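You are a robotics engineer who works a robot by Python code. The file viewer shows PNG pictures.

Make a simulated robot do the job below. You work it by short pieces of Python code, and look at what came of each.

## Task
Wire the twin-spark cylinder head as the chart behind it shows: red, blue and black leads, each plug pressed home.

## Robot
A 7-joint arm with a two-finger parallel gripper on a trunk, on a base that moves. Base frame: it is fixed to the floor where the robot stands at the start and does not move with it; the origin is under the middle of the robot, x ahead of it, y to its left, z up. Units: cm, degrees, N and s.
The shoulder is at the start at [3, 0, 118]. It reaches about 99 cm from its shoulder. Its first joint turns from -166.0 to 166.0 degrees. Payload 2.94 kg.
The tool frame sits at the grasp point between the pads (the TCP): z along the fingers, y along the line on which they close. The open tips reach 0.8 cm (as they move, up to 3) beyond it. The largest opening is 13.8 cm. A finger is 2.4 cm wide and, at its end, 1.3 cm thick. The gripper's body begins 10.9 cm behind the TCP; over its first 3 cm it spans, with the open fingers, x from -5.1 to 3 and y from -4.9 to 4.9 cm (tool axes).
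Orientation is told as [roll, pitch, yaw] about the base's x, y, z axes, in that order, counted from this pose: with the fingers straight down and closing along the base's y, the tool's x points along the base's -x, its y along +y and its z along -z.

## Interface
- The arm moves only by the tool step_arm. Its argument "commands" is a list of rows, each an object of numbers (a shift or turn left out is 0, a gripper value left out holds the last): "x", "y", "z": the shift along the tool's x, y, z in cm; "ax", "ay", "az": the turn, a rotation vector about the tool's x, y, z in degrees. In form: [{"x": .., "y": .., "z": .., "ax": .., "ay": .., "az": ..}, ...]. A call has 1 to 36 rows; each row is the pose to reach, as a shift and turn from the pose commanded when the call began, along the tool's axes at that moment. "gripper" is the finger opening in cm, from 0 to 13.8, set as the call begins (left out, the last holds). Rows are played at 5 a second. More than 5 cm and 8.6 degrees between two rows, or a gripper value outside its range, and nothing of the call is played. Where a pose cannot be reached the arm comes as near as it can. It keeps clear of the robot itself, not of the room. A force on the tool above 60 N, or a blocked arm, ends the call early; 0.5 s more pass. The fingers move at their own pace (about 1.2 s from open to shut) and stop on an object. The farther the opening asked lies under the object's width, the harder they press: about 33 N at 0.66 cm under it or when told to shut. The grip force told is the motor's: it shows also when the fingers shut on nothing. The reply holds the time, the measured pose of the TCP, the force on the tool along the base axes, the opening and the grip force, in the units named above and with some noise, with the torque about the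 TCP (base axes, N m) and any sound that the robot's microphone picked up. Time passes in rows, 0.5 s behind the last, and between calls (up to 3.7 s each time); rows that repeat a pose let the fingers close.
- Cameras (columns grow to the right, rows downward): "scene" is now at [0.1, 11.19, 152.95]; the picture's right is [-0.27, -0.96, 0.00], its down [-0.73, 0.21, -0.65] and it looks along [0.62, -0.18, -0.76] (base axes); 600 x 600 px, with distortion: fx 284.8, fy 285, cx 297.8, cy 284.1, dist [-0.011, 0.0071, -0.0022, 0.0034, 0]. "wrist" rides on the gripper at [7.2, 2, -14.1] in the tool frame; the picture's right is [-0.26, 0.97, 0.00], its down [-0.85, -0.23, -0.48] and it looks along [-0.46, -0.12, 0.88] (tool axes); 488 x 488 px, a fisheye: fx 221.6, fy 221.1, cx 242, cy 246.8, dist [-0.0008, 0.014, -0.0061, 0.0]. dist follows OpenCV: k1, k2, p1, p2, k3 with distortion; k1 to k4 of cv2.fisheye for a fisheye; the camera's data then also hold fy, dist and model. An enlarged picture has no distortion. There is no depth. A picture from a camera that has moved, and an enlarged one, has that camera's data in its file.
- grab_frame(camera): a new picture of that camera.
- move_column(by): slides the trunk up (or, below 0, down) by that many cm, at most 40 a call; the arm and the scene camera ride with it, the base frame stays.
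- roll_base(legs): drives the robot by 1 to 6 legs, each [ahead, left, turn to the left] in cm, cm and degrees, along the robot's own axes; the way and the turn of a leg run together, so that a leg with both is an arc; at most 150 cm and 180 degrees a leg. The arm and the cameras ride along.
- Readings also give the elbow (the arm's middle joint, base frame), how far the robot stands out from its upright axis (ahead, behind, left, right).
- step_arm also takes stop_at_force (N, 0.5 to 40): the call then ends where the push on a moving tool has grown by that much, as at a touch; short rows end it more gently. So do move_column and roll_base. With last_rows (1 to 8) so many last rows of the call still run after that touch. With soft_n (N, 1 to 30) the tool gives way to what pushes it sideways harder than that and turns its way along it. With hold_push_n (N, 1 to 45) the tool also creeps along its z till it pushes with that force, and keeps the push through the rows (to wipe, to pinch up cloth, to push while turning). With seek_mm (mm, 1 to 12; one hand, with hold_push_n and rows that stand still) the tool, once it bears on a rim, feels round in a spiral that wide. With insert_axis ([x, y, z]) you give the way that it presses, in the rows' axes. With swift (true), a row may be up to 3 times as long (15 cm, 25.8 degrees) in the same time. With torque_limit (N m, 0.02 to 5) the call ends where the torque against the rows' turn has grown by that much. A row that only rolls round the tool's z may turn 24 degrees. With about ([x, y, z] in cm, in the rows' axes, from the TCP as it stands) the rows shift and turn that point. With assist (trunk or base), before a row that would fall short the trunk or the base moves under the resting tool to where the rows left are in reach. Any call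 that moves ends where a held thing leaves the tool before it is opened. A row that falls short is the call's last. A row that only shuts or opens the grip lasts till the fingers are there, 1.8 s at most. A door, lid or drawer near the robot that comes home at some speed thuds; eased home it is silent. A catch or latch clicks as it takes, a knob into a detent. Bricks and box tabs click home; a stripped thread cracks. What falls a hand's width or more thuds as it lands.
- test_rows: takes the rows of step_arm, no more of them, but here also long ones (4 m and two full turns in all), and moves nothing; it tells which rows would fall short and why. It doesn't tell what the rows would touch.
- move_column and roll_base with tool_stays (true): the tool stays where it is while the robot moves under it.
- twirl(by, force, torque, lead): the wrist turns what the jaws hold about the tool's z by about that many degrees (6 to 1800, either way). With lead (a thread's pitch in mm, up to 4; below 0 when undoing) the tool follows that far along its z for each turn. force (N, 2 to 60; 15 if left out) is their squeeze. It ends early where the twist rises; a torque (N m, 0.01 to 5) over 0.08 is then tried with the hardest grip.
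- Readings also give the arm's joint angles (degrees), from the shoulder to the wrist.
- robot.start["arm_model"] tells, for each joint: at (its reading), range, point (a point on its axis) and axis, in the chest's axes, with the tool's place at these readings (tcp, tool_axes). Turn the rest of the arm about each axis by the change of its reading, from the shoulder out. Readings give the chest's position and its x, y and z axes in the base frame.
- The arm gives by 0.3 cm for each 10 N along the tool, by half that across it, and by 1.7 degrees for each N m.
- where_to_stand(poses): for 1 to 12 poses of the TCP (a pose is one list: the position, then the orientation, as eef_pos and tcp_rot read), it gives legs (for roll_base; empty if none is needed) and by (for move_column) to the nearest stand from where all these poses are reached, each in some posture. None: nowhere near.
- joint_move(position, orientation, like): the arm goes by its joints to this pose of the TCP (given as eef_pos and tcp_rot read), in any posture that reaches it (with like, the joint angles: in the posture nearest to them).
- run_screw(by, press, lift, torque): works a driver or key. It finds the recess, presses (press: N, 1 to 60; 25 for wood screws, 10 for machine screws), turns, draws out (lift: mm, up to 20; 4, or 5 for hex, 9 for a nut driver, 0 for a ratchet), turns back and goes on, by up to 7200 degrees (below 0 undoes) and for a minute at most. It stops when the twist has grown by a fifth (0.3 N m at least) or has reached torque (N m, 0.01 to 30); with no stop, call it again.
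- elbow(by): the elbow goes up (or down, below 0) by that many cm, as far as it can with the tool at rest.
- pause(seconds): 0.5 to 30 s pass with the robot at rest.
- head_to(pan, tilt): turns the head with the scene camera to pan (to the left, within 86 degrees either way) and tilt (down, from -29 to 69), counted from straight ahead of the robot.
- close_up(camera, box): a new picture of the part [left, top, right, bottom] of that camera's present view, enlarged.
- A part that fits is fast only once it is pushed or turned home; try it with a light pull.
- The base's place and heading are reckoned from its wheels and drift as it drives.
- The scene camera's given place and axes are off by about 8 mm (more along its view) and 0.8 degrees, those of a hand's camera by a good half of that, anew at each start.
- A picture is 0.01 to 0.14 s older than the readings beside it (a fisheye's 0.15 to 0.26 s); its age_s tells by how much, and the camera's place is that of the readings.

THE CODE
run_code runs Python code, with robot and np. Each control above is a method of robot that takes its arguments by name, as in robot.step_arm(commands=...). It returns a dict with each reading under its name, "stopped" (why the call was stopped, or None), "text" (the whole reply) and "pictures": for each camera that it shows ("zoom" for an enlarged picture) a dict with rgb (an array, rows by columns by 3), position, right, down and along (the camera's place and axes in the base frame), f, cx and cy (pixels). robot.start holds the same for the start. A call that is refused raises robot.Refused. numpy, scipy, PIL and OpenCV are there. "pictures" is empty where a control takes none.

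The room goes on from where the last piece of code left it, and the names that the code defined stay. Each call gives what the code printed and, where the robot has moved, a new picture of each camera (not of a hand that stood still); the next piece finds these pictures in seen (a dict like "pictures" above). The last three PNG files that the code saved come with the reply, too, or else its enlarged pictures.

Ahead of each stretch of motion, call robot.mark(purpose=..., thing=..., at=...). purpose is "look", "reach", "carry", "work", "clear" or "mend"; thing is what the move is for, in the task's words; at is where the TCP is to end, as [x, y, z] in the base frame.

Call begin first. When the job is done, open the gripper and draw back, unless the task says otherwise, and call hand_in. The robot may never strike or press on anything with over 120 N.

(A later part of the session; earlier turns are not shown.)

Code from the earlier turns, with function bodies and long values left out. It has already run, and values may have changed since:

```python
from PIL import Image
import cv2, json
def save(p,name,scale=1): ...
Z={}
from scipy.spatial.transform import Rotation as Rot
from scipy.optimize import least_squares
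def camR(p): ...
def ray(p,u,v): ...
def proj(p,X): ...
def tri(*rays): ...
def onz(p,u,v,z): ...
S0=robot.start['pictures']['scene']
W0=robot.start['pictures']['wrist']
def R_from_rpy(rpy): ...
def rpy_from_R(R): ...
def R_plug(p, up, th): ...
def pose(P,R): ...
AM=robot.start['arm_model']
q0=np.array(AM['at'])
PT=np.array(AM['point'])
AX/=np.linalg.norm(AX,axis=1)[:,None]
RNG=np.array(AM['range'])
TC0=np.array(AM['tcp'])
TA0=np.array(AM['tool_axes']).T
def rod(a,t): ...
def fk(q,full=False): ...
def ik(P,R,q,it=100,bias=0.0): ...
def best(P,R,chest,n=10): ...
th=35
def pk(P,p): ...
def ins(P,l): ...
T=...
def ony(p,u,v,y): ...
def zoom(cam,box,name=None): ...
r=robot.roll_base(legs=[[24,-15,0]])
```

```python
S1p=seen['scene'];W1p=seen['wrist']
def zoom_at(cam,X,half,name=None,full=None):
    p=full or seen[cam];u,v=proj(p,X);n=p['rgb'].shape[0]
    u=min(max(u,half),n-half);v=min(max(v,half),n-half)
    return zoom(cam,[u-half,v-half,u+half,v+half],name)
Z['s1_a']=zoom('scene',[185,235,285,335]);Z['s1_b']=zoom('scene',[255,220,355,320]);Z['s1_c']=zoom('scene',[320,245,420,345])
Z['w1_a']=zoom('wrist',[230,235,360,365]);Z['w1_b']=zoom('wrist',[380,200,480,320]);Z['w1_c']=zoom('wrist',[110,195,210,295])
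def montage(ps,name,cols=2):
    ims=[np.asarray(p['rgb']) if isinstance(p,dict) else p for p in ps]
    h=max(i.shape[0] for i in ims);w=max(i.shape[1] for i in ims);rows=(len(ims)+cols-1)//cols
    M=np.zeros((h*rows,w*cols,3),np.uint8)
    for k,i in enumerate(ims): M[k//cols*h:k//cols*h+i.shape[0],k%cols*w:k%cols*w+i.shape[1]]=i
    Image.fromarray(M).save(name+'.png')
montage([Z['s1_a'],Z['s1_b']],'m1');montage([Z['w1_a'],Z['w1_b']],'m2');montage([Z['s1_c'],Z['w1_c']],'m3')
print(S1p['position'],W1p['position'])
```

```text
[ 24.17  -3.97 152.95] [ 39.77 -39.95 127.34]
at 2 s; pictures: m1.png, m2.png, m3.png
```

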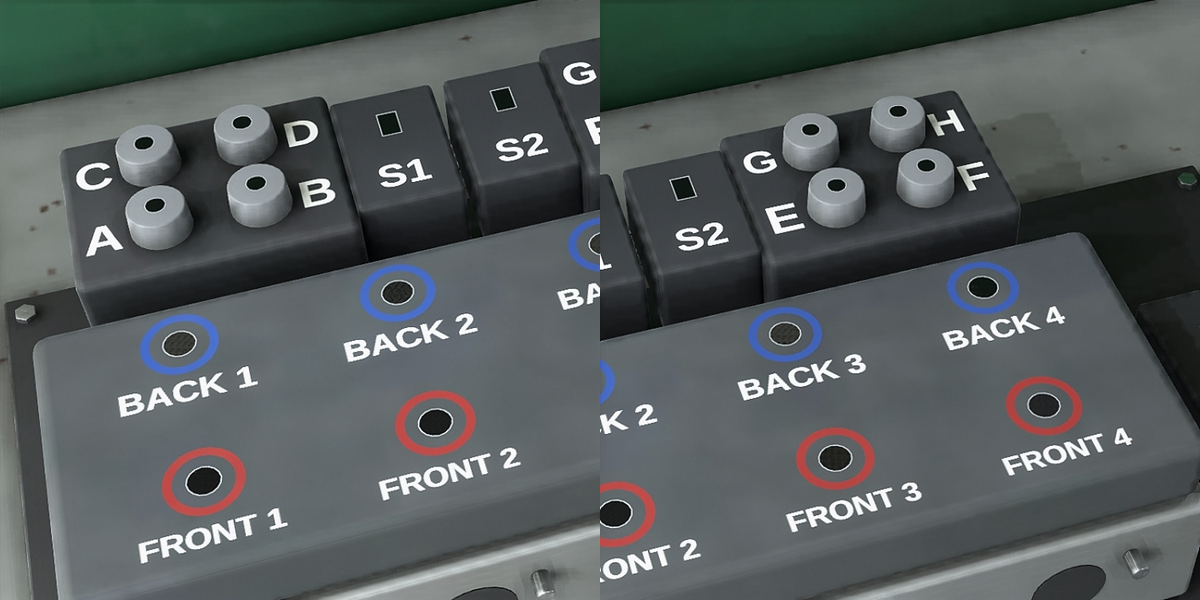

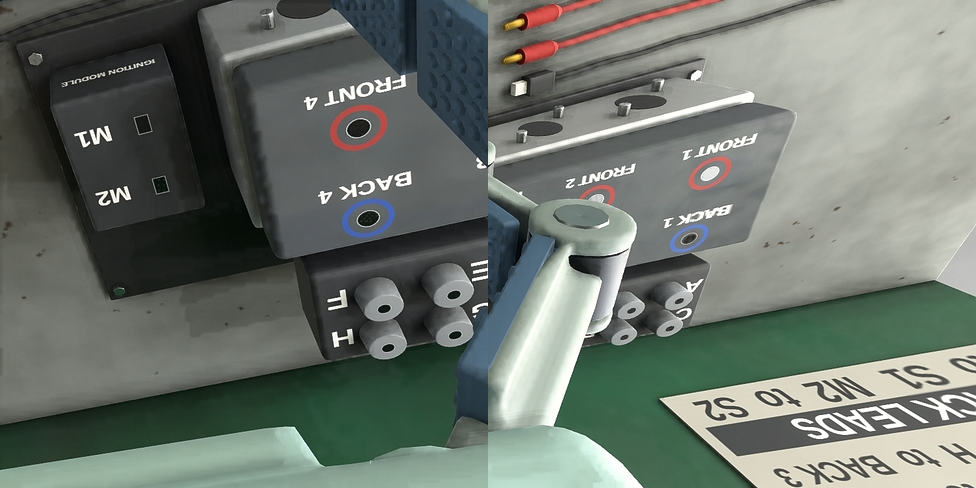

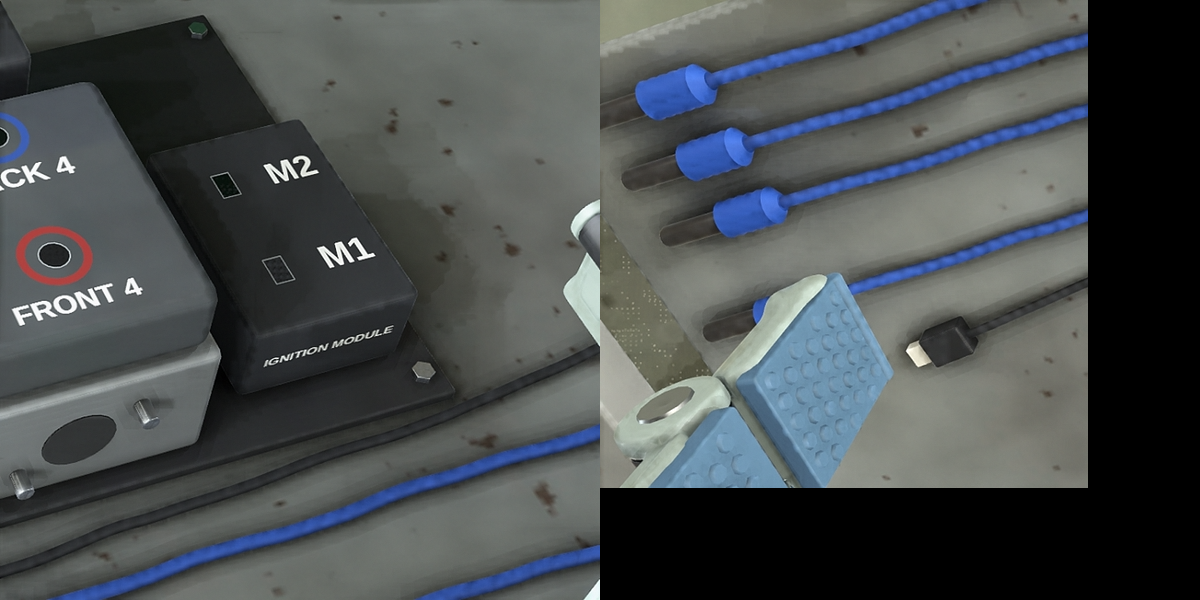

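```python
def refine(p,u,v,r=14):
    g=cv2.cvtColor(np.asarray(p['rgb']).astype(np.uint8),cv2.COLOR_RGB2GRAY).astype(float)
    g=cv2.GaussianBlur(g,(0,0),0.8)
    u0,v0=int(round(u)),int(round(v));R_=int(r*2.2)
    x0,y0=max(u0-R_,0),max(v0-R_,0);w=g[y0:v0+R_+1,x0:u0+R_+1]
    c=np.median(g[v0-2:v0+3,u0-2:u0+3])
    yy,xx=np.mgrid[:w.shape[0],:w.shape[1]];d=np.hypot(xx+x0-u,yy+y0-v)
    hi=np.percentile(w[d<r*1.6],93)
    m=(w<c+(hi-c)*0.4).astype(np.uint8)
    n,lab=cv2.connectedComponents(m,connectivity=4);l=lab[v0-y0,u0-x0]
    if l==0: return (u,v,False)
    k=lab==l
    if d[k].max()>r*1.9: return (u,v,False)
    return (xx[k].mean()+x0,yy[k].mean()+y0,True)
OBS=[] # (viewid,cam,stand,picture,name,u,v,sigma_px)
def add(view,cam,stand,p,pts,r=14,ref=True,sig=1.0):
    for n,(u,v) in pts.items():
        ok=False
        if ref and not n.startswith('bolt'): 
            u2,v2,ok=refine(p,u,v,r)
            if ok and np.hypot(u2-u,v2-v)<5: u,v=u2,v2
            else: ok=False
        OBS.append((view,cam,stand,{k:x for k,x in p.items() if k!='rgb'},n,u,v,sig*(0.7 if ok else 1.3)))
add('s0','scene',0,Z['cl'],dict(A=(154,207),B=(288,183),C=(130,137),D=(260,115),S1=(456,128),B1=(203,370),B2=(492,315),F1=(256,519),F2=(557,458)),20,sig=1.6)
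add('s0','scene',0,Z['s0_cr'],dict(E=(329,187),F=(451,165),G=(288,123),H=(408,103),S2=(113,199),B3=(270,361),B4=(536,311),F3=(350,499)),20,sig=1.6)
add('s0','scene',0,Z['s0_hr'],dict(F4=(478,244)),20,sig=1.6)
add('s0','scene',0,Z['M'],dict(M1=(211,317),M2=(119,199),boltFR=(450,498),boltBR=(58,12)),26,sig=2)
add('w0','wrist',0,Z['wmid'],dict(F2=(342,396),F3=(209,420),F4=(82,443),B2=(345,457),B3=(220,478)),9)
add('w0','wrist',0,Z['wl'],dict(M1=(449,263),M2=(464,295)),7)
add('s1','scene',1,Z['s1_a'],dict(A=(154,205),B=(256,183),C=(144,143),D=(242,122),S1=(388,123),S2=(502,98),B1=(179,343),B2=(398,292),F1=(203,481),F2=(435,422),boltBL=(25,311)),15)
add('s1','scene',1,Z['s1_b'],dict(E=(235,185),F=(326,165),G=(210,130),H=(298,111),B3=(185,333),B4=(383,286),F3=(235,458),F4=(443,404)),15)
add('s1','scene',1,Z['s1_c'],dict(M1=(278,270),M2=(226,185),boltFR=(423,370),boltBR=(198,28)),16)
add('w1','wrist',1,Z['w1_a'],dict(M1=(143,124),M2=(161,185),F4=(358,127),B4=(368,218),F=(384,309),H=(388,348),E=(453,295),G=(454,335),boltFR=(35,59),boltBR=(119,292)),10)
add('w1','wrist',1,Z['w1_b'],dict(F1=(222,174),B1=(201,238),A=(192,300),C=(181,328),B=(141,309),D=(136,337)),7)
SOCK={}
def corr(p,e):
    # e: mount error (3 shift in camera axes, 3 rotation in degrees)
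    q=dict(p);Rc=camR(p);q['position']=np.array(p['position'])+Rc@e[:3]
    Rn=Rc@Rot.from_rotvec(np.radians(e[3:6])).as_matrix();q['right'],q['down'],q['along']=Rn.T
    return q
CAL=dict(scene=np.zeros(6),wrist=np.zeros(6))
GROUPS=[['F1','F2','F3','F4','B1','B2','B3','B4'],list('ABCDEFGH'),['S1','S2'],['M1','M2'],['boltFR','boltBR','boltBL']]
def bundle(verbose=True,extra=None):
    names=sorted({o[4] for o in OBS});views=sorted({o[0] for o in OBS})
    names=[n for n in names if len({o[0] for o in OBS if o[4]==n})>1 or n.startswith('bolt')]
    X0=[]
    for n in names:
        ob=[o for o in OBS if o[4]==n]
        X0.append(SOCK[n] if n in SOCK else (tri(*[ray(o[3],o[5],o[6]) for o in ob])[0] if len({o[0] for o in ob})>1 else onz(ob[0][3],ob[0][5],ob[0][6],79)))
    ob=[o for o in OBS if o[4] in names]
    ni=np.array([names.index(o[4]) for o in ob]);vi=np.array([views.index(o[0]) for o in ob]);ci=np.array([o[1]=='wrist' for o in ob]).astype(int);st=np.array([o[2] for o in ob])
    Rc=np.array([camR(o[3]) for o in ob]);Pc=np.array([o[3]['position'] for o in ob],float)
    dl=np.array([camR(o[3]).T@ray(o[3],o[5],o[6])[1] for o in ob]);sg=np.array([o[7]/o[3]['f']*(dl[k,2] if o[3].get('model') is None else 1) for k,o in enumerate(ob)])
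    nv=len(views)
    def res(x):
        e=x[:12].reshape(2,6);od=x[12:15];ve=x[15:15+6*nv].reshape(nv,6);X=x[15+6*nv:].reshape(-1,3)
        E=e[ci]+ve[vi]
        Xw=X[ni].copy();Rz=Rot.from_rotvec([0,0,np.radians(od[2])]).as_matrix()
        Xw[st==0]=Xw[st==0]@Rz.T+[od[0],od[1],0]
        c=np.einsum('nji,nj->ni',Rc,Xw-Pc)-E[:,:3]
        c=Rot.from_rotvec(-np.radians(E[:,3:])).apply(c);c/=np.linalg.norm(c,axis=1)[:,None]
        r=[((c-dl)/sg[:,None]).ravel(),e[0]/[.6,.6,.9,.6,.6,.6],e[1]/[.35,.35,.5,.35,.35,.35],od/[.5,.5,.4],(ve/[.05,.05,.05,.1,.1,.1]).ravel()]
        for g in GROUPS:
            z=np.array([X[names.index(n),2] for n in g if n in names]);r.append((z-z.mean())/0.02)
        if extra: r.append(extra(dict(zip(names,X)),e))
        return np.concatenate(r)
    x0=np.r_[CAL['scene'],CAL['wrist'],np.zeros(3+6*nv),np.ravel(X0)]
    s=least_squares(res,x0,loss='soft_l1',f_scale=2.5);x=s.x
    cov=np.sqrt(np.diag(np.linalg.inv(s.jac.T@s.jac)))
    CAL['scene']=x[:6];CAL['wrist']=x[6:12]
    X=x[15+6*nv:].reshape(-1,3);sd=cov[15+6*nv:].reshape(-1,3)
    for n,a in zip(names,X):SOCK[n]=a
    rr=np.linalg.norm(res(x)[:3*len(ob)].reshape(-1,3),axis=1)
    print('rms',np.sqrt((rr**2).mean()).round(2),'worst',[(ob[k][0],ob[k][4],rr[k].round(1)) for k in np.argsort(-rr)[:4]])
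    print('scene',x[:6],cov[:6]);print('wrist',x[6:12],cov[6:12]);print('odo',x[12:15])
    if verbose:
        for n,a,b in zip(names,X,sd):print(n,a,b)
    return dict(zip(views,x[15:15+6*nv].reshape(nv,6)))
ve=bundle()
```

```text
rms 0.22 worst [('w1', 'boltBR', np.float64(0.8)), ('s0', 'boltBR', np.float64(0.7)), ('w0', 'B3', np.float64(0.6)), ('w1', 'F1', np.float64(0.5))]
scene [ 0.57  0.2  -0.01 -0.03  0.53 -0.1 ] [0.48 0.37 0.59 0.21 0.27 0.25]
wrist [ 0.19  0.07 -0.02  0.18 -0.04  0.04] [0.34 0.31 0.45 0.21 0.19 0.27]
odo [ 0.4  -0.08 -0.17]
A [84.17  3.13 93.78] [0.79 0.64 0.7 ]
B [84.32 -1.69 93.78] [0.79 0.59 0.7 ]
B1 [76.15  2.99 92.78] [0.7  0.62 0.7 ]
B2 [76.44 -7.04 92.78] [0.69 0.52 0.7 ]
B3 [ 76.74 -17.05  92.78] [0.69 0.44 0.7 ]
B4 [ 77.04 -27.08  92.78] [0.69 0.4  0.7 ]
C [88.59  3.26 93.78] [0.85 0.65 0.7 ]
D [88.74 -1.56 93.78] [0.85 0.6  0.7 ]
E [ 84.91 -21.94  93.78] [0.78 0.44 0.7 ]
F [ 85.06 -26.75  93.78] [0.79 0.43 0.7 ]
F1 [68.32  2.76 92.78] [0.61 0.6  0.7 ]
F2 [68.61 -7.27 92.78] [0.6 0.5 0.7]
F3 [ 68.92 -17.29  92.78] [0.59 0.42 0.7 ]
F4 [ 69.2  -27.32  92.78] [0.59 0.38 0.7 ]
G [ 89.34 -21.81  93.78] [0.84 0.46 0.7 ]
H [ 89.49 -26.62  93.78] [0.84 0.44 0.7 ]
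M1 [ 70.08 -40.33  86.24] [0.63 0.4  0.79]
M2 [ 76.11 -40.17  86.24] [0.7  0.41 0.79]
S1 [88.24 -8.7  92.27] [0.85 0.54 0.73]
S2 [ 88.42 -14.72  92.27] [0.85 0.49 0.73]
boltBL [90.73 12.26 81.34] [0.96 0.78 0.87]
boltBR [ 92.37 -46.54  81.34] [0.96 0.51 0.87]
boltFR [ 65.29 -47.31  81.34] [0.6  0.45 0.87]
at 2 s; pictures: none, as the robot has not moved
```

```python
OBS=[o[:7]+(o[7]*0.45,) for o in OBS]
def extra(X,e):
    d=lambda a,b:np.linalg.norm(X[a]-X[b])
    return np.array([(d('F1','F4')-30)/0.03,(d('B1','B4')-30)/0.03,(d('F1','B1')-7.8)/0.05,(d('M1','M2')-6)/0.05])
ve=bundle(True,extra)
def cs(p): return corr(p,CAL['scene'])
def cw(p): return corr(p,CAL['wrist'])
Z['s1_d']=zoom('scene',[245,325,345,425]);Z['w1_d']=zoom('wrist',[320,120,420,220])
Z['s1_e']=zoom('scene',[400,280,470,350]);Z['w1_e']=zoom('wrist',[155,245,200,290])
montage([Z['s1_d'],Z['w1_d']],'m1');montage([Z['s1_e'],Z['w1_e']],'m2')
```

```text
rms 0.45 worst [('s0', 'boltBR', np.float64(1.6)), ('w1', 'boltBR', np.float64(1.5)), ('w0', 'B3', np.float64(1.3)), ('w1', 'F1', np.float64(1.2))]
scene [ 0.6   0.22  0.11 -0.06  0.57 -0.12] [0.36 0.34 0.45 0.15 0.22 0.24]
wrist [ 0.2   0.07 -0.06  0.24 -0.08  0.02] [0.32 0.31 0.44 0.15 0.16 0.26]
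odo [ 0.35 -0.06 -0.15]
A [83.97  3.   93.83] [0.41 0.41 0.43]
B [84.12 -1.8  93.83] [0.4  0.41 0.43]
B1 [75.97  2.87 92.84] [0.41 0.39 0.43]
B2 [76.27 -7.13 92.83] [0.39 0.39 0.43]
B3 [ 76.57 -17.11  92.84] [0.37 0.39 0.43]
B4 [ 76.87 -27.12  92.83] [0.37 0.39 0.43]
C [88.38  3.13 93.83] [0.42 0.42 0.43]
D [88.53 -1.67 93.82] [0.4  0.42 0.43]
E [ 84.72 -21.99  93.83] [0.37 0.41 0.43]
F [ 84.88 -26.79  93.83] [0.37 0.41 0.43]
F1 [68.18  2.64 92.84] [0.4  0.37 0.42]
F2 [68.47 -7.36 92.83] [0.38 0.37 0.42]
F3 [ 68.78 -17.35  92.83] [0.37 0.37 0.42]
F4 [ 69.07 -27.35  92.83] [0.36 0.37 0.42]
G [ 89.13 -21.86  93.83] [0.38 0.43 0.43]
H [ 89.28 -26.66  93.83] [0.37 0.43 0.43]
M1 [ 69.93 -40.33  86.32] [0.37 0.37 0.43]
M2 [ 75.93 -40.16  86.32] [0.38 0.39 0.43]
S1 [88.02 -8.79 92.33] [0.4  0.42 0.44]
S2 [ 88.2  -14.79  92.33] [0.39 0.42 0.44]
boltBL [90.48 12.09 81.44] [0.48 0.44 0.44]
boltBR [ 92.12 -46.52  81.44] [0.42 0.44 0.44]
boltFR [ 65.15 -47.29  81.44] [0.39 0.37 0.44]
at 2 s; pictures: m1.png, m2.png
```

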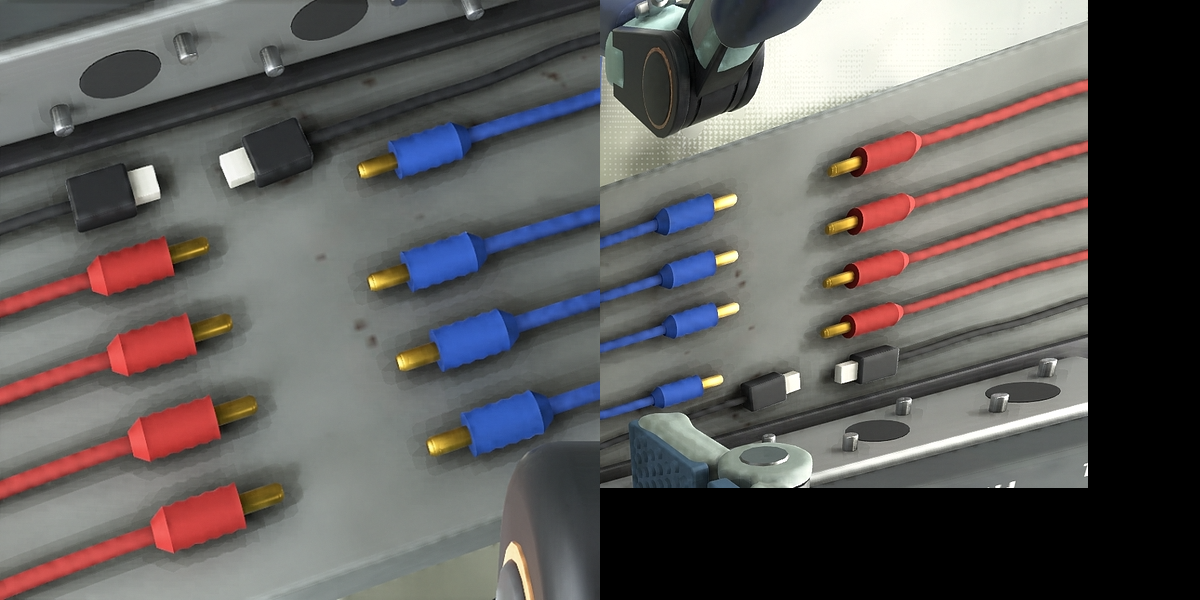

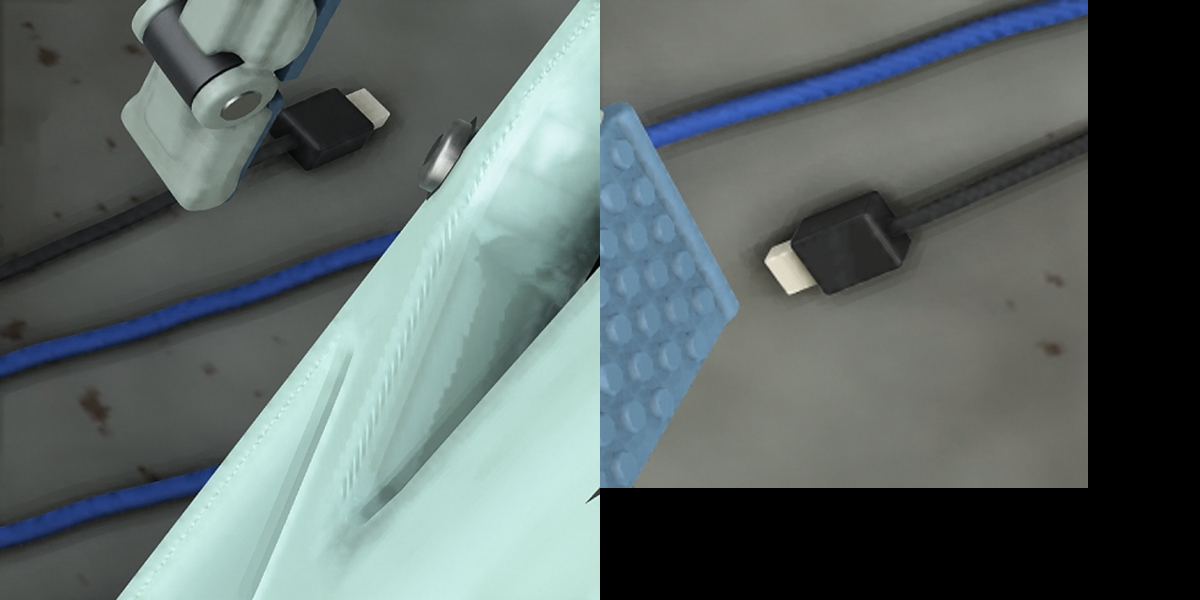

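```python
sd=cs(Z['s1_d']);wd=cw(Z['w1_d']);se=cs(Z['s1_e']);we=cw(Z['w1_e'])
for n,a,b in [('b1',(361,171),(122,379)),('b2',(371,284),(138,308)),('b3',(400,363),(137,256)),('b4',(430,449),(136,199)),('r1',(207,245),(225,334)),('r2',(231,322),(226,283)),('r3',(256,404),(227,229)),('r4',(283,492),(231,171)),('speck',(360,325),(137,275)),('speck',(371,341),(141,286)),('speck',(321,257),(150,328))]:
    print(n,tri(ray(sd,*a),ray(wd,*b)))
print('speck',tri(ray(se,47,56),ray(we,452,348)))
for n,a,b in [('KR tipcorner far',(365,88),(189,295)),('tipcorner near',(390,116),(165,262)),('body far-front',(336,88),(232,293)),('body near-back',(307,152),(274,195))]:
    print(n,tri(ray(se,*a),ray(we,*b)))
for z in (81.0,):
  print('red r2',[onz(sd,*uv,z) for uv in [(231,322),(192,334),(122,353),(108,357),(150,321),(161,366)]])
  print('KLin top',[onz(sd,*uv,z+.3) for uv in [(66,179),(126,164),(137,207),(76,222),(151,166),(161,194)]])
  print('KRin top',[onz(sd,*uv,z+.3) for uv in [(243,139),(297,118),(313,159),(260,180),(219,155),(229,182)]])
Hh=cs(Z['s1_a']);print('head corners',onz(Hh,33,342,92.8),onz(cs(Z['s1_b']),482,232,92.8),onz(cs(Z['s1_c']),214,300,92.8))
print('studs',tri(ray(sd,273,68),ray(wd,250,444)),tri(ray(sd,187,55),ray(wd,398,404)))
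print('module',[onz(cs(Z['s1_c']),*uv,86.3) for uv in [(150,153),(298,120),(416,290),(250,337)]])
print('table edge',onz(cs(S1p),230,443,80.),onz(cs(S1p),20,519,80.),'wall',onz(cs(S1p),55,279,80),onz(cs(S1p),405,207,80))
Z['f1']=zoom('scene',[405,245,475,315]);Z['f2']=zoom('wrist',[70,235,200,385])
montage([Z['f1'],Z['f2']],'m1')
```

```text
b1 (array([ 57.53, -17.17,  81.44]), [0.04, 0.04])
b2 (array([ 52.35, -15.98,  81.39]), [0.07, 0.07])
b3 (array([ 48.66, -16.1 ,  81.42]), [0.07, 0.07])
b4 (array([ 44.95, -16.18,  81.37]), [0.06, 0.06])
r1 (array([56.09, -9.54, 81.37]), [0.06, 0.06])
r2 (array([52.37, -9.69, 81.31]), [0.0, 0.0])
r3 (array([48.7 , -9.82, 81.21]), [0.02, 0.02])
r4 (array([45.  , -9.93, 81.32]), [0.03, 0.03])
speck (array([ 50.72, -15.24,  80.1 ]), [0.4, 0.4])
speck (array([ 50.72, -15.33,  80.29]), [0.44, 0.44])
speck (array([ 54.55, -14.41,  80.18]), [0.02, 0.02])
speck (array([ 79.81, -65.52,  67.9 ]), [0.24, 0.24])
KR tipcorner far (array([ 66.37, -66.66,  81.5 ]), [0.03, 0.03])
tipcorner near (array([ 65.15, -67.  ,  81.22]), [0.08, 0.08])
body far-front (array([ 66.2 , -64.91,  82.29]), [0.02, 0.02])
body near-back (array([ 64.07, -62.77,  81.38]), [0.25, 0.25])
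red r2 [array([52.49, -9.71, 81.  ]), array([52.45, -7.97, 81.  ]), array([52.49, -4.9 , 81.  ]), array([52.48, -4.29, 81.  ]), array([53.52, -6.36, 81.  ]), array([51.47, -6.37, 81.  ])]
KLin top [array([60.94, -4.15, 81.3 ]), array([60.91, -6.93, 81.3 ]), array([58.7 , -6.96, 81.3 ]), array([58.76, -4.18, 81.3 ]), array([60.49, -8.01, 81.3 ]), array([59.01, -8.14, 81.3 ])]
KRin top [array([ 60.63, -12.41,  81.3 ]), array([ 60.98, -15.12,  81.3 ]), array([ 58.75, -15.25,  81.3 ]), array([ 58.42, -12.63,  81.3 ]), array([ 60.16, -11.14,  81.3 ]), array([ 58.72, -11.25,  81.3 ])]
head corners [77.92  9.19 92.8 ] [ 79.13 -33.14  92.8 ] [ 64.65 -33.31  92.8 ]
studs (array([ 59.89, -13.54,  90.32]), [0.95, 0.95]) (array([57.31, -9.65, 95.94]), [0.16, 0.16])
module [array([ 79.2 , -37.24,  86.3 ]), array([ 79.26, -45.93,  86.3 ]), array([ 66.86, -46.39,  86.3 ]), array([ 66.47, -37.18,  86.3 ])]
table edge [41.72  5.72 80.  ] [39.93 47.28 80.  ] wall [107.93  56.26  80.  ] [112.47 -80.19  80.  ]
at 2 s; pictures: m1.png
```

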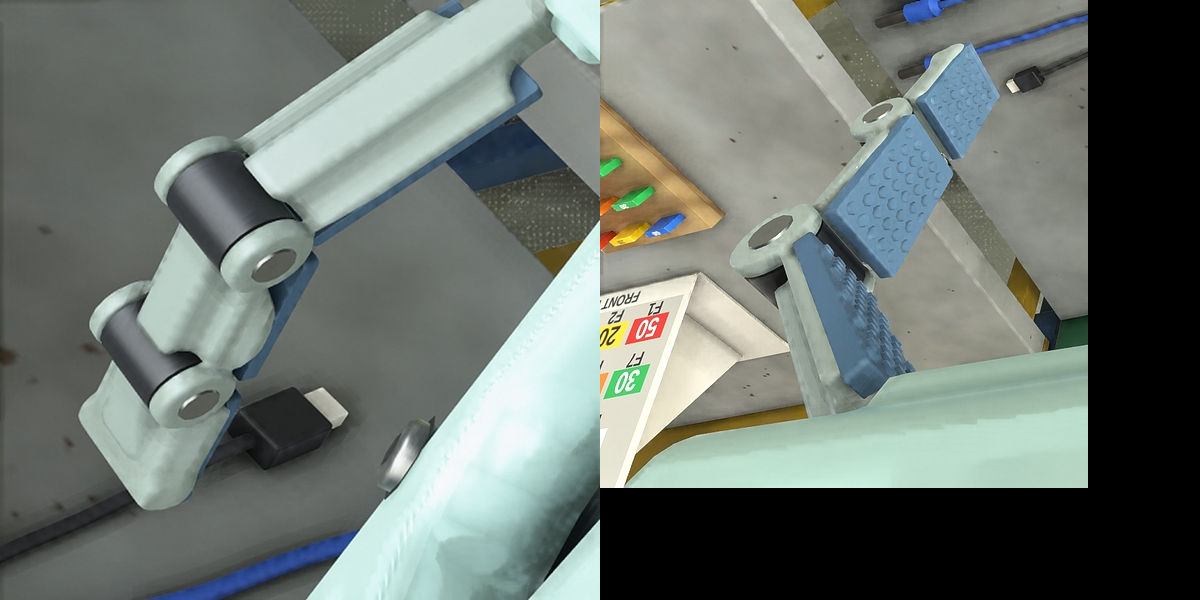

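```python
last=r
def TP(rd=None):
    rd=rd or last;return np.array(rd['eef_pos'],float),R_from_rpy(rd['tcp_rot'])
def to_tool(p,rd=None):
    # the wrist picture's camera expressed in the tool frame (nominal mount + fitted error)
    q=dict(p);q['position']=np.array([7.2,2,-14.1]);q['right'],q['down'],q['along']=WM.T
    return corr(q,CAL['wrist'])
P,R=TP();print(R.T@(W1p['position']-P),R.T@camR(W1p))
P_,R_=TP(robot.start);print(R_.T@(W0['position']-P_),R_.T@camR(W0))
a=np.array([7.2,2,-14.1]);al=np.array([-0.4601,-0.1238,0.8792]);al/=np.linalg.norm(al);ri=np.cross([0,0,1],al);ri*=-1/np.linalg.norm(ri);print(ri,np.cross(al,ri))
WM=np.array([ri,np.cross(al,ri),al]).T
f2=to_tool(Z['f2'])
def onplane(p,u,v,n,c):
    o,d=ray(p,u,v);n=np.array(n,float);return o+d*(c-o@n)/(d@n)
for n,uv in dict(tipA=(375,45),tipB=(400,96),dA=(322,97),dB=(357,158),mA=(312,117),mB=(352,170),mA2=(232,207),mB2=(290,277)).items():
    print(n,onplane(f2,*uv,[0,1,0],-6.9))
f1=cs(Z['f1'])
for n,uv in dict(tip_outer_a=(80,405),tip_outer_b=(140,508),tip_in=(190,495)).items():
    o,d=ray(f1,*uv);o=R.T@(o-P);d=R.T@d;print(n,[o+d*(x-o[0])/d[0] for x in (1.2,-1.2)])
for n,uv in dict(j1=(273,265),j2=(198,404)).items():
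    o,d=ray(f1,*uv);o=R.T@(o-P);d=R.T@d;print(n,[o+d*(x-o[0])/d[0] for x in (1.2,1.5)])
```

```text
[  7.41   1.94 -14.05] [[-0.26 -0.85 -0.46]
 [ 0.97 -0.23 -0.12]
 [-0.   -0.48  0.88]]
[  7.35   2.06 -14.21] [[-0.26 -0.85 -0.46]
 [ 0.96 -0.23 -0.12]
 [-0.   -0.48  0.88]]
[-0.26  0.97 -0.  ] [-0.85 -0.23 -0.48]
tipA [ 0.76 -6.9   0.67]
tipB [-1.45 -6.9   0.53]
dA [ 1.15 -6.9  -3.  ]
dB [-1.12 -6.9  -3.13]
mA [ 1.01 -6.9  -3.74]
mB [-1.18 -6.9  -3.58]
mA2 [ 1.23 -6.9  -7.03]
mB2 [-1.12 -6.9  -7.07]
tip_outer_a [array([ 1.2 , 10.99, -3.78]), array([-1.2 ,  8.15,  0.08])]
tip_outer_b [array([1.2 , 8.02, 0.59]), array([-1.2 ,  4.86,  4.92])]
tip_in [array([1.2 , 6.87, 0.57]), array([-1.2 ,  3.58,  4.9 ])]
j1 [array([ 1.2 ,  8.17, -6.87]), array([ 1.5 ,  8.57, -7.31])]
j2 [array([ 1.2 ,  8.06, -2.82]), array([ 1.5 ,  8.46, -3.31])]
at 2 s; pictures: none, as the robot has not moved
```

```python
from scipy.interpolate import PchipInterpolator
from scipy.spatial.transform import Slerp
ZT=80.3;TIP=2.95
g=robot.grab_frame(camera='wrist');print(g.keys());print(g['text'])
g2=robot.grab_frame(camera='wrist');print(g2['pictures']['wrist']['position'],g['pictures']['wrist']['position'])
def unit(v): v=np.array(v,float);return v/np.linalg.norm(v)
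def ang(Ra,Rb): return np.degrees(Rot.from_matrix(Ra.T@Rb).magnitude())
def path(P0,R0_,wps,v=4.2,w=7.6,blend=6.,n_min=2):
    """smooth rows through waypoints (P,R): rounded corners, eased start and end"""
    Ps=[np.array(P0,float)]+[np.array(a[0],float) for a in wps];Rs=[R0_]+[a[1] for a in wps]
    L=[max(np.linalg.norm(Ps[i+1]-Ps[i]),ang(Rs[i],Rs[i+1])*v/w,1e-3) for i in range(len(wps))]
    S=np.r_[0,np.cumsum(L)];sl=Slerp(S,Rot.from_matrix(np.array(Rs)))
    lin=lambda s:(np.array([np.interp(s,S,np.array(Ps)[:,k]) for k in range(3)]),sl(min(max(s,0),S[-1])).as_matrix())
    def at(s):
        for i in range(1,len(S)-1):
            b=min(wps[i-1][2] if len(wps[i-1])>2 else blend,L[i-1]/2,L[i]/2)
            if abs(s-S[i])<b:
                t=(s-S[i]+b)/(2*b);a0=lin(S[i]-b+t*b);a1=lin(S[i]+t*b)
                return a0[0]*(1-t)+a1[0]*t,a0[1]@Rot.from_rotvec(t*Rot.from_matrix(a0[1].T@a1[1]).as_rotvec()).as_matrix()
        return lin(s)
    n=n_min
    while True:
        k=np.arange(n);sp=np.minimum(1,np.minimum((k+1)/2.5,(n-k)/3.5));s=np.cumsum(sp)/sp.sum()*S[-1]
        if np.diff(np.r_[0,s]).max()<=v:break
        n+=1
    return [at(x) for x in s]
def rows_of(P0,R0_,poses):
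    out=[]
    for P,R in poses:
        d=R0_.T@(P-P0);a=np.degrees(Rot.from_matrix(R0_.T@R).as_rotvec())
        out.append(dict(x=float(d[0]),y=float(d[1]),z=float(d[2]),ax=float(a[0]),ay=float(a[1]),az=float(a[2])))
    return out
# room boxes in the head's own frame
def headframe():
    ey=unit((SOCK['F1']-SOCK['F4'])*[1,1,0]);ex=np.cross(ey,[0,0,1]);return (SOCK['F1']+SOCK['F4'])/2*[1,1,0],np.array([ex,ey,[0,0,1]]).T
HO,HR=headframe()
def boxes():
    zh=SOCK['F1'][2];m=HR.T@(SOCK['M1']-HO)
    return dict(table=([-28,-70,0],[42,70,ZT]),wall=([41,-70,0],[50,70,140]),plate=([-6.3,-36,0],[24,26,ZT+.8]),head=([-3.6,-21.3,0],[10.2,21.3,zh]),
      block=([-5.8,-21.8,0],[10.5,21.8,zh-3.5]),coils=([13,-18.5,0],[23,18.5,zh+1]),module=([m[0]-3.6,m[1]-6.2,0],[m[0]+9.4,m[1]+3.2,m[2]]))
def gpoints(gap):
    pts={};h=gap/2
    pts['finger']=[(x,s*y,z) for x in(-1.2,1.2) for s in(-1,1) for y,z in((h,TIP),(h+1.3,TIP),(h+2.1,-.8),(h+2.3,-5),(4.0,-10))]
    pts['body']=[(x,y,z) for x in(-5.1,-1,3) for y in(-4.9,0,4.9) for z in(-10.9,-14,-17,-20)]
    pts['wrist']=[(5.8*np.cos(t),5.8*np.sin(t),z) for t in np.arange(0,6.28,.785) for z in(-21,-25,-29,-32)]
    c=np.array([7.2,2,-14.1])-1.5*WM[:,2];pts['cam']=[tuple(c+2.6*np.array(d)) for d in np.r_[np.eye(3),-np.eye(3),[[.7,0,.7],[.7,0,-.7]]]]
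    return {k:np.array(v,float) for k,v in pts.items()}
def clearance(poses,gap=3.2,top=4):
    out={}
    for i,(P,R) in enumerate(poses):
        for k,pt in gpoints(gap).items():
            X=(pt@R.T+P-HO)@HR
            for b,(lo,hi) in boxes().items():
                d=np.maximum(np.array(lo)-X,X-np.array(hi));dd=(np.linalg.norm(np.maximum(d,0),axis=1)+np.minimum(d.max(1),0)).min()
                if dd<out.get((k,b),(99,))[0]:out[(k,b)]=(round(float(dd),1),i)
    return sorted([(v,k) for k,v in out.items()])[:top]
def grasp_pose(sh,p,th,rad,clr=0.15,marg=0.35,up=(0,0,1)):
    """sh: the plug's shoulder centre; returns TCP pose and the shoulder in tool coordinates"""
    R=R_plug(p,up,th);t=np.radians(th);pa=np.array([np.sin(t),0,np.cos(t)]);ua=np.array([np.cos(t),0,-np.sin(t)])
    s=pa*(1.2*np.sin(t)+TIP*np.cos(t)+marg)+ua*(-1.2*np.cos(t)-TIP*np.sin(t)-clr+rad)
    return np.array(sh)-R@s,R,s
print('top face',[onz(we,*uv,81.7) for uv in[(192,237),(232,293),(296,262),(254,207)]],[onz(se,*uv,81.7) for uv in[(336,88),(373,127),(310,152)]])
print('cable',onz(we,300,227,81),onz(we,400,172,80.7),onz(we,480,140,80.7))
```

```text
dict_keys(['stopped', 'text', 'taken', 'pictures'])
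taken
[ 39.77 -39.95 127.34] [ 39.77 -39.95 127.34]
top face [array([ 64.35, -65.57,  81.7 ]), array([ 66.57, -65.25,  81.7 ]), array([ 66.03, -62.91,  81.7 ]), array([ 63.86, -63.34,  81.7 ])] [array([ 66.52, -65.41,  81.7 ]), array([ 64.51, -65.63,  81.7 ]), array([ 64.14, -62.67,  81.7 ])]
cable [ 65.27 -62.64  81.  ] [ 64.41 -59.11  80.7 ] [ 64.  -56.4  80.7]
at 2 s; pictures: none, as the robot has not moved
```

```python
CMD=[np.array([47.22,-41.93,113.25]),R_from_rpy([0,0,-0.28])]
th=42
Pg,Rg,s_t=grasp_pose([65.5,-65.45,ZT+.7],[0.19,-0.98,0],th,0.7)
print(Pg,rpy_from_R(Rg),s_t)
pre=Pg+[0,0,4.5]
ps=path(*CMD,[(pre+[-2,1,6],Rg),(pre,Rg)])
print(len(ps),clearance(ps,8));print(clearance([(Pg,Rg)],3.4))
Ri=R_plug([0,0,-1],-HR[:,1],th);Pi=SOCK['M2']-Ri@s_t
print(clearance([(Pi,Ri)],2.2))
print(robot.test_rows(commands=rows_of(*CMD,ps+[(Pg,Rg),(Pg+[0,0,12],Rg),(Pi+[0,0,8],Ri),(Pi,Ri)]))['text'])
```

```text
[ 64.86 -62.17  83.32] [  0.    48.   100.97] [0.52 0.   4.04]
18 [((4.7, 17), ('finger', 'table')), ((6.0, 17), ('body', 'module')), ((9.9, 17), ('finger', 'module')), ((10.3, 17), ('body', 'plate'))]
[((0.2, 0), ('finger', 'table')), ((2.8, 0), ('body', 'module')), ((5.9, 0), ('body', 'plate')), ((6.5, 0), ('body', 'table'))]
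[((0.4, 0), ('finger', 'module')), ((5.6, 0), ('finger', 'plate')), ((5.7, 0), ('finger', 'block')), ((6.2, 0), ('finger', 'head'))]
every row is in reach
at 2 s; pictures: scene, wrist
```

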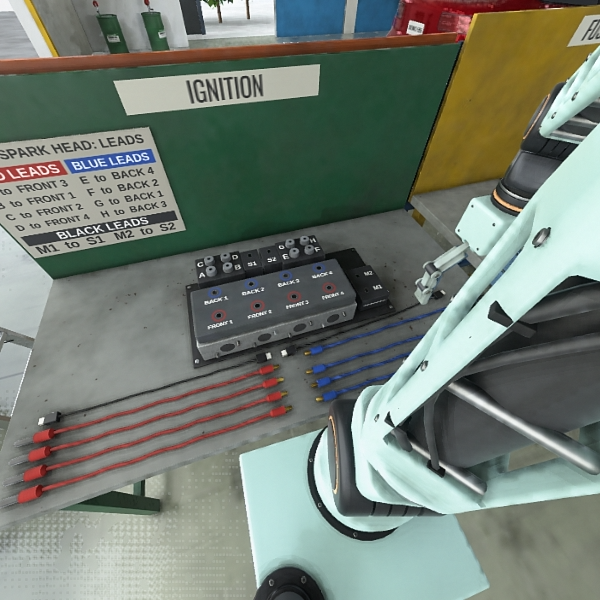

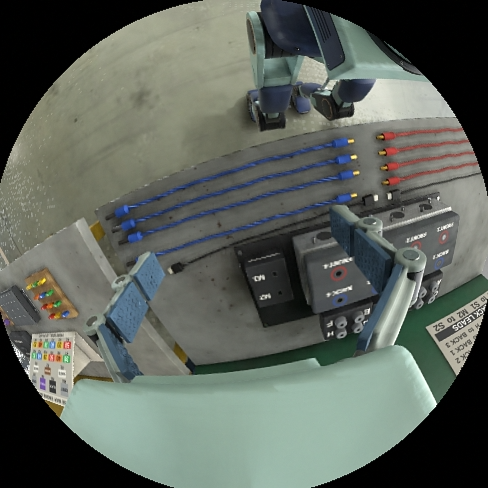

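```python
LOG=[]
def brief(r):
    P,R=TP(r);e=CMD[1].T@(P-CMD[0])
    print('t',r['clock'],'P',r['eef_pos'],'rpy',r['tcp_rot'],'F',r['wrist_force'],'gap',r['finger_gap'],r['finger_force'],'q',np.round(r['joint angles']),'err',P-CMD[0],round(ang(R,CMD[1]),2),'chest',r['chest position'])
    std=('clock','eef_pos','tcp_rot','wrist_force','ft_torque','finger_gap','finger_force','joint angles','elbow','trunk travel','robot x','stands out','chest','head pan')
    for l in r['text'].split('\n'):
        if not l.startswith(std):print('  >',l)
    if r['stopped']:print('  STOPPED',r['stopped'])
def run(poses,**kw):
    global last
    for i in range(0,len(poses),36):
        ch=poses[i:i+36]
        r=robot.step_arm(commands=rows_of(*CMD,ch),**kw);last=r
        if r['stopped'] or 'hold_push_n' in kw or 'soft_n' in kw: CMD[:]=TP(r)
        else: CMD[:]=[np.array(ch[-1][0]),np.array(ch[-1][1])]
        LOG.append((CMD[0].copy(),CMD[1].copy(),{k:v for k,v in r.items() if k!='pictures'},{k:{a:b for a,b in p.items() if a!='rgb'} for k,p in r['pictures'].items()}))
        brief(r)
        if r['stopped']:break
    return r
robot.mark(purpose='reach',thing='black lead',at=[float(a) for a in Pg])
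r=run(ps,gripper=3.4)
print(r['pictures'].keys())
```

```text
t 6.1 P [64.77, -62.26, 87.95] rpy [0.4, 48.0, 100.8] F [0.0, -0.4, 0.8] gap 3.42 0.0 q [-10.  78. -61. 112. -42. -19. -62.] err [-0.09 -0.09  0.13] 0.54 chest [24.14, -15.14, 117.92]
  > joints allow a turn about the tool's z of: [360.0, -150.0]
dict_keys([])
at 6 s; pictures: scene, wrist
```

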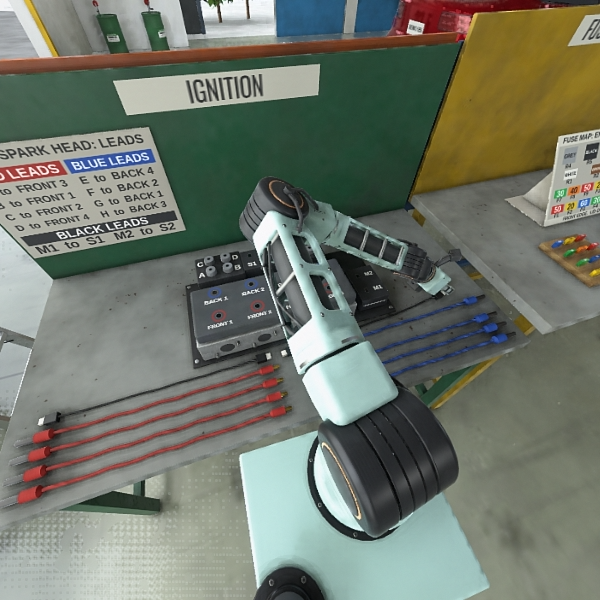

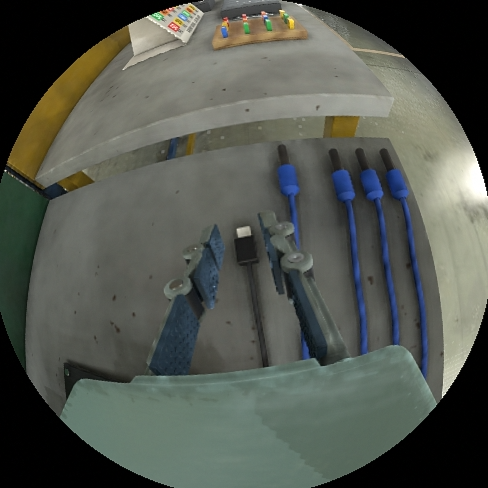

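```python
Wp=seen['wrist'];P,R=TP()
print(R.T@(Wp['position']-P),CMD[1].T@(Wp['position']-CMD[0]));print(last['elbow'])
a=zoom('wrist',[195,195,305,305]);b=zoom('scene',[385,225,485,325])
montage([a,b],'m1')
```

```text
[  7.28   1.94 -14.15] [  7.43   1.94 -14.2 ]
[62.64, -12.15, 123.96]
at 6 s; pictures: m1.png
```

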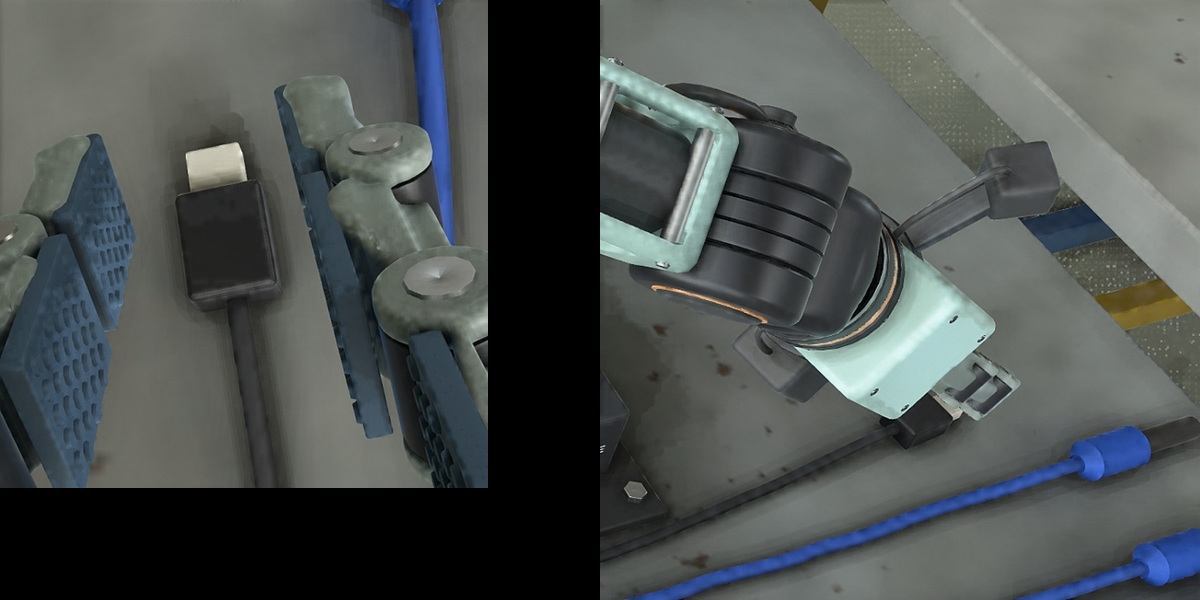

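```python
MS=[]
def note_mount(p,rd):
    P,R=TP(rd);MS.append((R.T@(np.array(p['position'])-P),R.T@camR(p)))
note_mount(W0,robot.start);note_mount(Wp,last)
MS.append((np.array([7.41,1.94,-14.05]),WM))
def mount():
    return np.mean([m[0] for m in MS],0),Rot.from_matrix(np.array([m[1] for m in MS])).mean().as_matrix()
def tcp_from_cam(p):
    c,M=mount();Rc=Rot.from_matrix(camR(p)).as_matrix();R=Rc@M.T;return np.array(p['position'])-R@c,R
def to_tool(p):
    c,M=mount();q=dict(p);q['position']=c;q['right'],q['down'],q['along']=M.T
    return corr(q,CAL['wrist'])
print(mount()[0],tcp_from_cam(Wp)[0],rpy_from_R(tcp_from_cam(Wp)[1]))
aw=cw(a);at=to_tool(a)
c=[onz(aw,*uv,81.7) for uv in [(177,195),(260,180),(277,286),(189,298)]];print(c,np.linalg.norm(c[0]-c[1]),np.linalg.norm(c[1]-c[2]))
print('blade',[onz(aw,*uv,81.35) for uv in [(186,153),(239,143),(246,180),(191,189)]])
print('tri',tri(ray(aw,260,180),ray(we,192,237)),tri(ray(aw,177,195),ray(we,232,293)),tri(ray(aw,177,195),ray(se,336,88)),tri(ray(aw,260,180),ray(se,373,127)))
for n,uv,x in [('L tip+',(101,136),1.2),('L tip-',(135,240),-1.2),('R tip+',(275,90),1.2),('L pad2+',(65,235),1.2),('R pad2+',(301,176),1.2),('R pad2 end',(368,438),1.2)]:
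    print(n,onplane(at,*uv,[1,0,0],x),onplane(at,*uv,[0,1,0],1.71*(1 if n[0]=='R' else -1)))
```

```text
[  7.35   1.98 -14.14] [ 64.82 -62.21  87.92] [  0.37  48.06 100.88]
[array([ 66.64, -65.25,  81.7 ]), array([ 64.56, -65.5 ,  81.7 ]), array([ 64.19, -62.8 ,  81.7 ]), array([ 66.3, -62.6,  81.7])] 2.098629031628985 2.734153341909144
blade [array([ 66.51, -66.52,  81.35]), array([ 65.13, -66.69,  81.35]), array([ 64.96, -65.67,  81.35]), array([ 66.37, -65.52,  81.35])]
tri (array([ 64.6 , -65.74,  81.27]), [0.06, 0.06]) (array([ 66.68, -65.33,  81.52]), [0.01, 0.01]) (array([ 66.55, -65.28,  81.78]), [0.1, 0.1]) (array([ 64.51, -65.52,  81.77]), [0.06, 0.06])
L tip+ [ 1.2  -1.6   2.26] [ 1.02 -1.71  2.76]
L tip- [-1.2  -1.67  2.4 ] [-1.28 -1.71  2.56]
R tip+ [1.2  1.81 2.35] [-0.48  1.71  6.95]
L pad2+ [ 1.2  -1.77 -1.59] [ 1.29 -1.71 -1.78]
R pad2+ [ 1.2   1.96 -1.53] [-6.14  1.71 13.83]
R pad2 end [ 1.2   2.08 -7.42] [-24.21   1.71  21.09]
at 6 s; pictures: none, as the robot has not moved
```

```python
TIP=2.7
Pg,Rg,s_t=grasp_pose([65.6,-65.4,ZT+.7],[0.135,-0.99,0],th,0.7);print(Pg)
ps=[(Pg+[0,0,h],Rg) for h in (3.6,2.6,1.8,1.2,.8,.5,.25,0,-.2,-.4,-.6,-.8)]
r=run(ps,stop_at_force=3)
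```

```text
[ 65.17 -62.27  83.15]
t 9.5 P [65.3, -62.47, 82.84] rpy [0.2, 48.0, 97.7] F [0.8, 0.8, 0.8] gap 3.42 0.0 q [ -8.  83. -58. 107. -38. -15. -58.] err [0. 0. 0.] 0.0 chest [24.14, -15.14, 117.91]
  > joints allow a turn about the tool's z of: [360.0, -160.0]
  > stopped in row 11: the force on the tool changed by as much as was asked; the commanded pose now lies on the row's line, as far along as the tool got
  STOPPED stopped in row 11: the force on the tool changed by as much as was asked; the commanded pose now lies on the row's line, as far along as the tool got
at 9 s; pictures: scene, wrist
```

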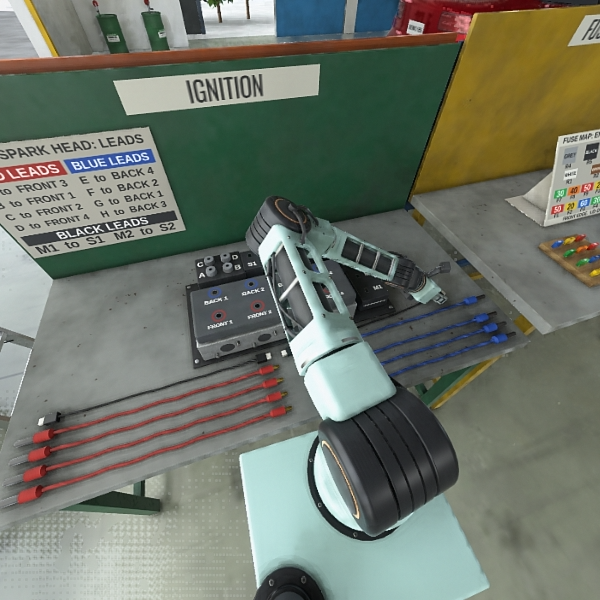

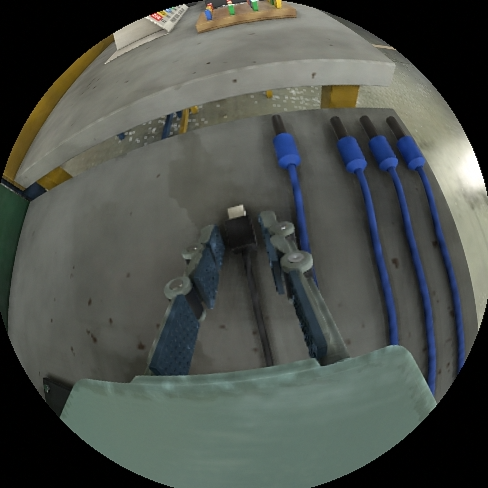

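```python
import re
def run(poses,**kw):
    global last
    for i in range(0,len(poses),36):
        ch=poses[i:i+36];start=(CMD[0].copy(),CMD[1].copy())
        r=robot.step_arm(commands=rows_of(*CMD,ch),**kw);last=r
        m=re.search(r'stopped in row (\d+)',r['stopped'] or '')
        if 'hold_push_n' in kw or 'soft_n' in kw: CMD[:]=[TP(r)[0],np.array(ch[-1][1])]
        elif r['stopped'] and m and "row's line" in r['text']:
            k=int(m.group(1))-1;pl=[start]+list(ch);Pm=TP(r)[0];bestd=1e9
            for j in range(max(0,k-3),k+1):
                A,B=pl[j],pl[j+1];d=B[0]-A[0];t=np.clip((Pm-A[0])@d/max(d@d,1e-9),0,1);Q=A[0]+t*d
                if np.linalg.norm(Q-Pm)<bestd: bestd=np.linalg.norm(Q-Pm);CMD[:]=[Q,A[1]@Rot.from_rotvec(t*Rot.from_matrix(A[1].T@B[1]).as_rotvec()).as_matrix()]
        elif r['stopped']: CMD[:]=TP(r)
        else: CMD[:]=[np.array(ch[-1][0]),np.array(ch[-1][1])]
        LOG.append((CMD[0].copy(),CMD[1].copy(),{k:v for k,v in r.items() if k!='pictures'}))
        brief(r)
        if r['stopped']:break
    return r
def look(cam='wrist'):
    p=robot.grab_frame(camera=cam)['pictures'][cam];seen[cam]=p
    if cam=='wrist' and not NOTED.get(last['clock']): note_mount(p,last);NOTED[last['clock']]=1
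    return p
NOTED={}
w=look();Pc,Rc=tcp_from_cam(w);print(Pc,rpy_from_R(Rc))
CMD[:]=[np.array([Pg[0],Pg[1],Pc[2]]),Rg]
Pgr=CMD[0]+[0,0,0.12]
r=run([(Pgr,Rg)]*3,gripper=0.0)
w=look();Pc,Rc=tcp_from_cam(w);print(Pc,rpy_from_R(Rc))
a=zoom('wrist',[195,185,295,285]);save(a,'a.png')
```

```text
[ 65.16 -62.3   82.72] [ 0.18 47.98 97.69]
t 10.1 P [65.07, -62.47, 82.95] rpy [0.2, 48.0, 97.7] F [0.3, -0.2, 0.6] gap 2.2 32.4 q [ -9.  83. -58. 107. -38. -15. -58.] err [-0.1  -0.2   0.11] 0.25 chest [24.14, -15.15, 117.92]
  > mean force: [-0.17, -0.02, 0.28]
  > joints allow a turn about the tool's z of: [360.0, -160.0]
[ 64.96 -62.33  82.96] [ 0.22 48.03 97.72]
at 10 s; pictures: scene, wrist, a.png
```

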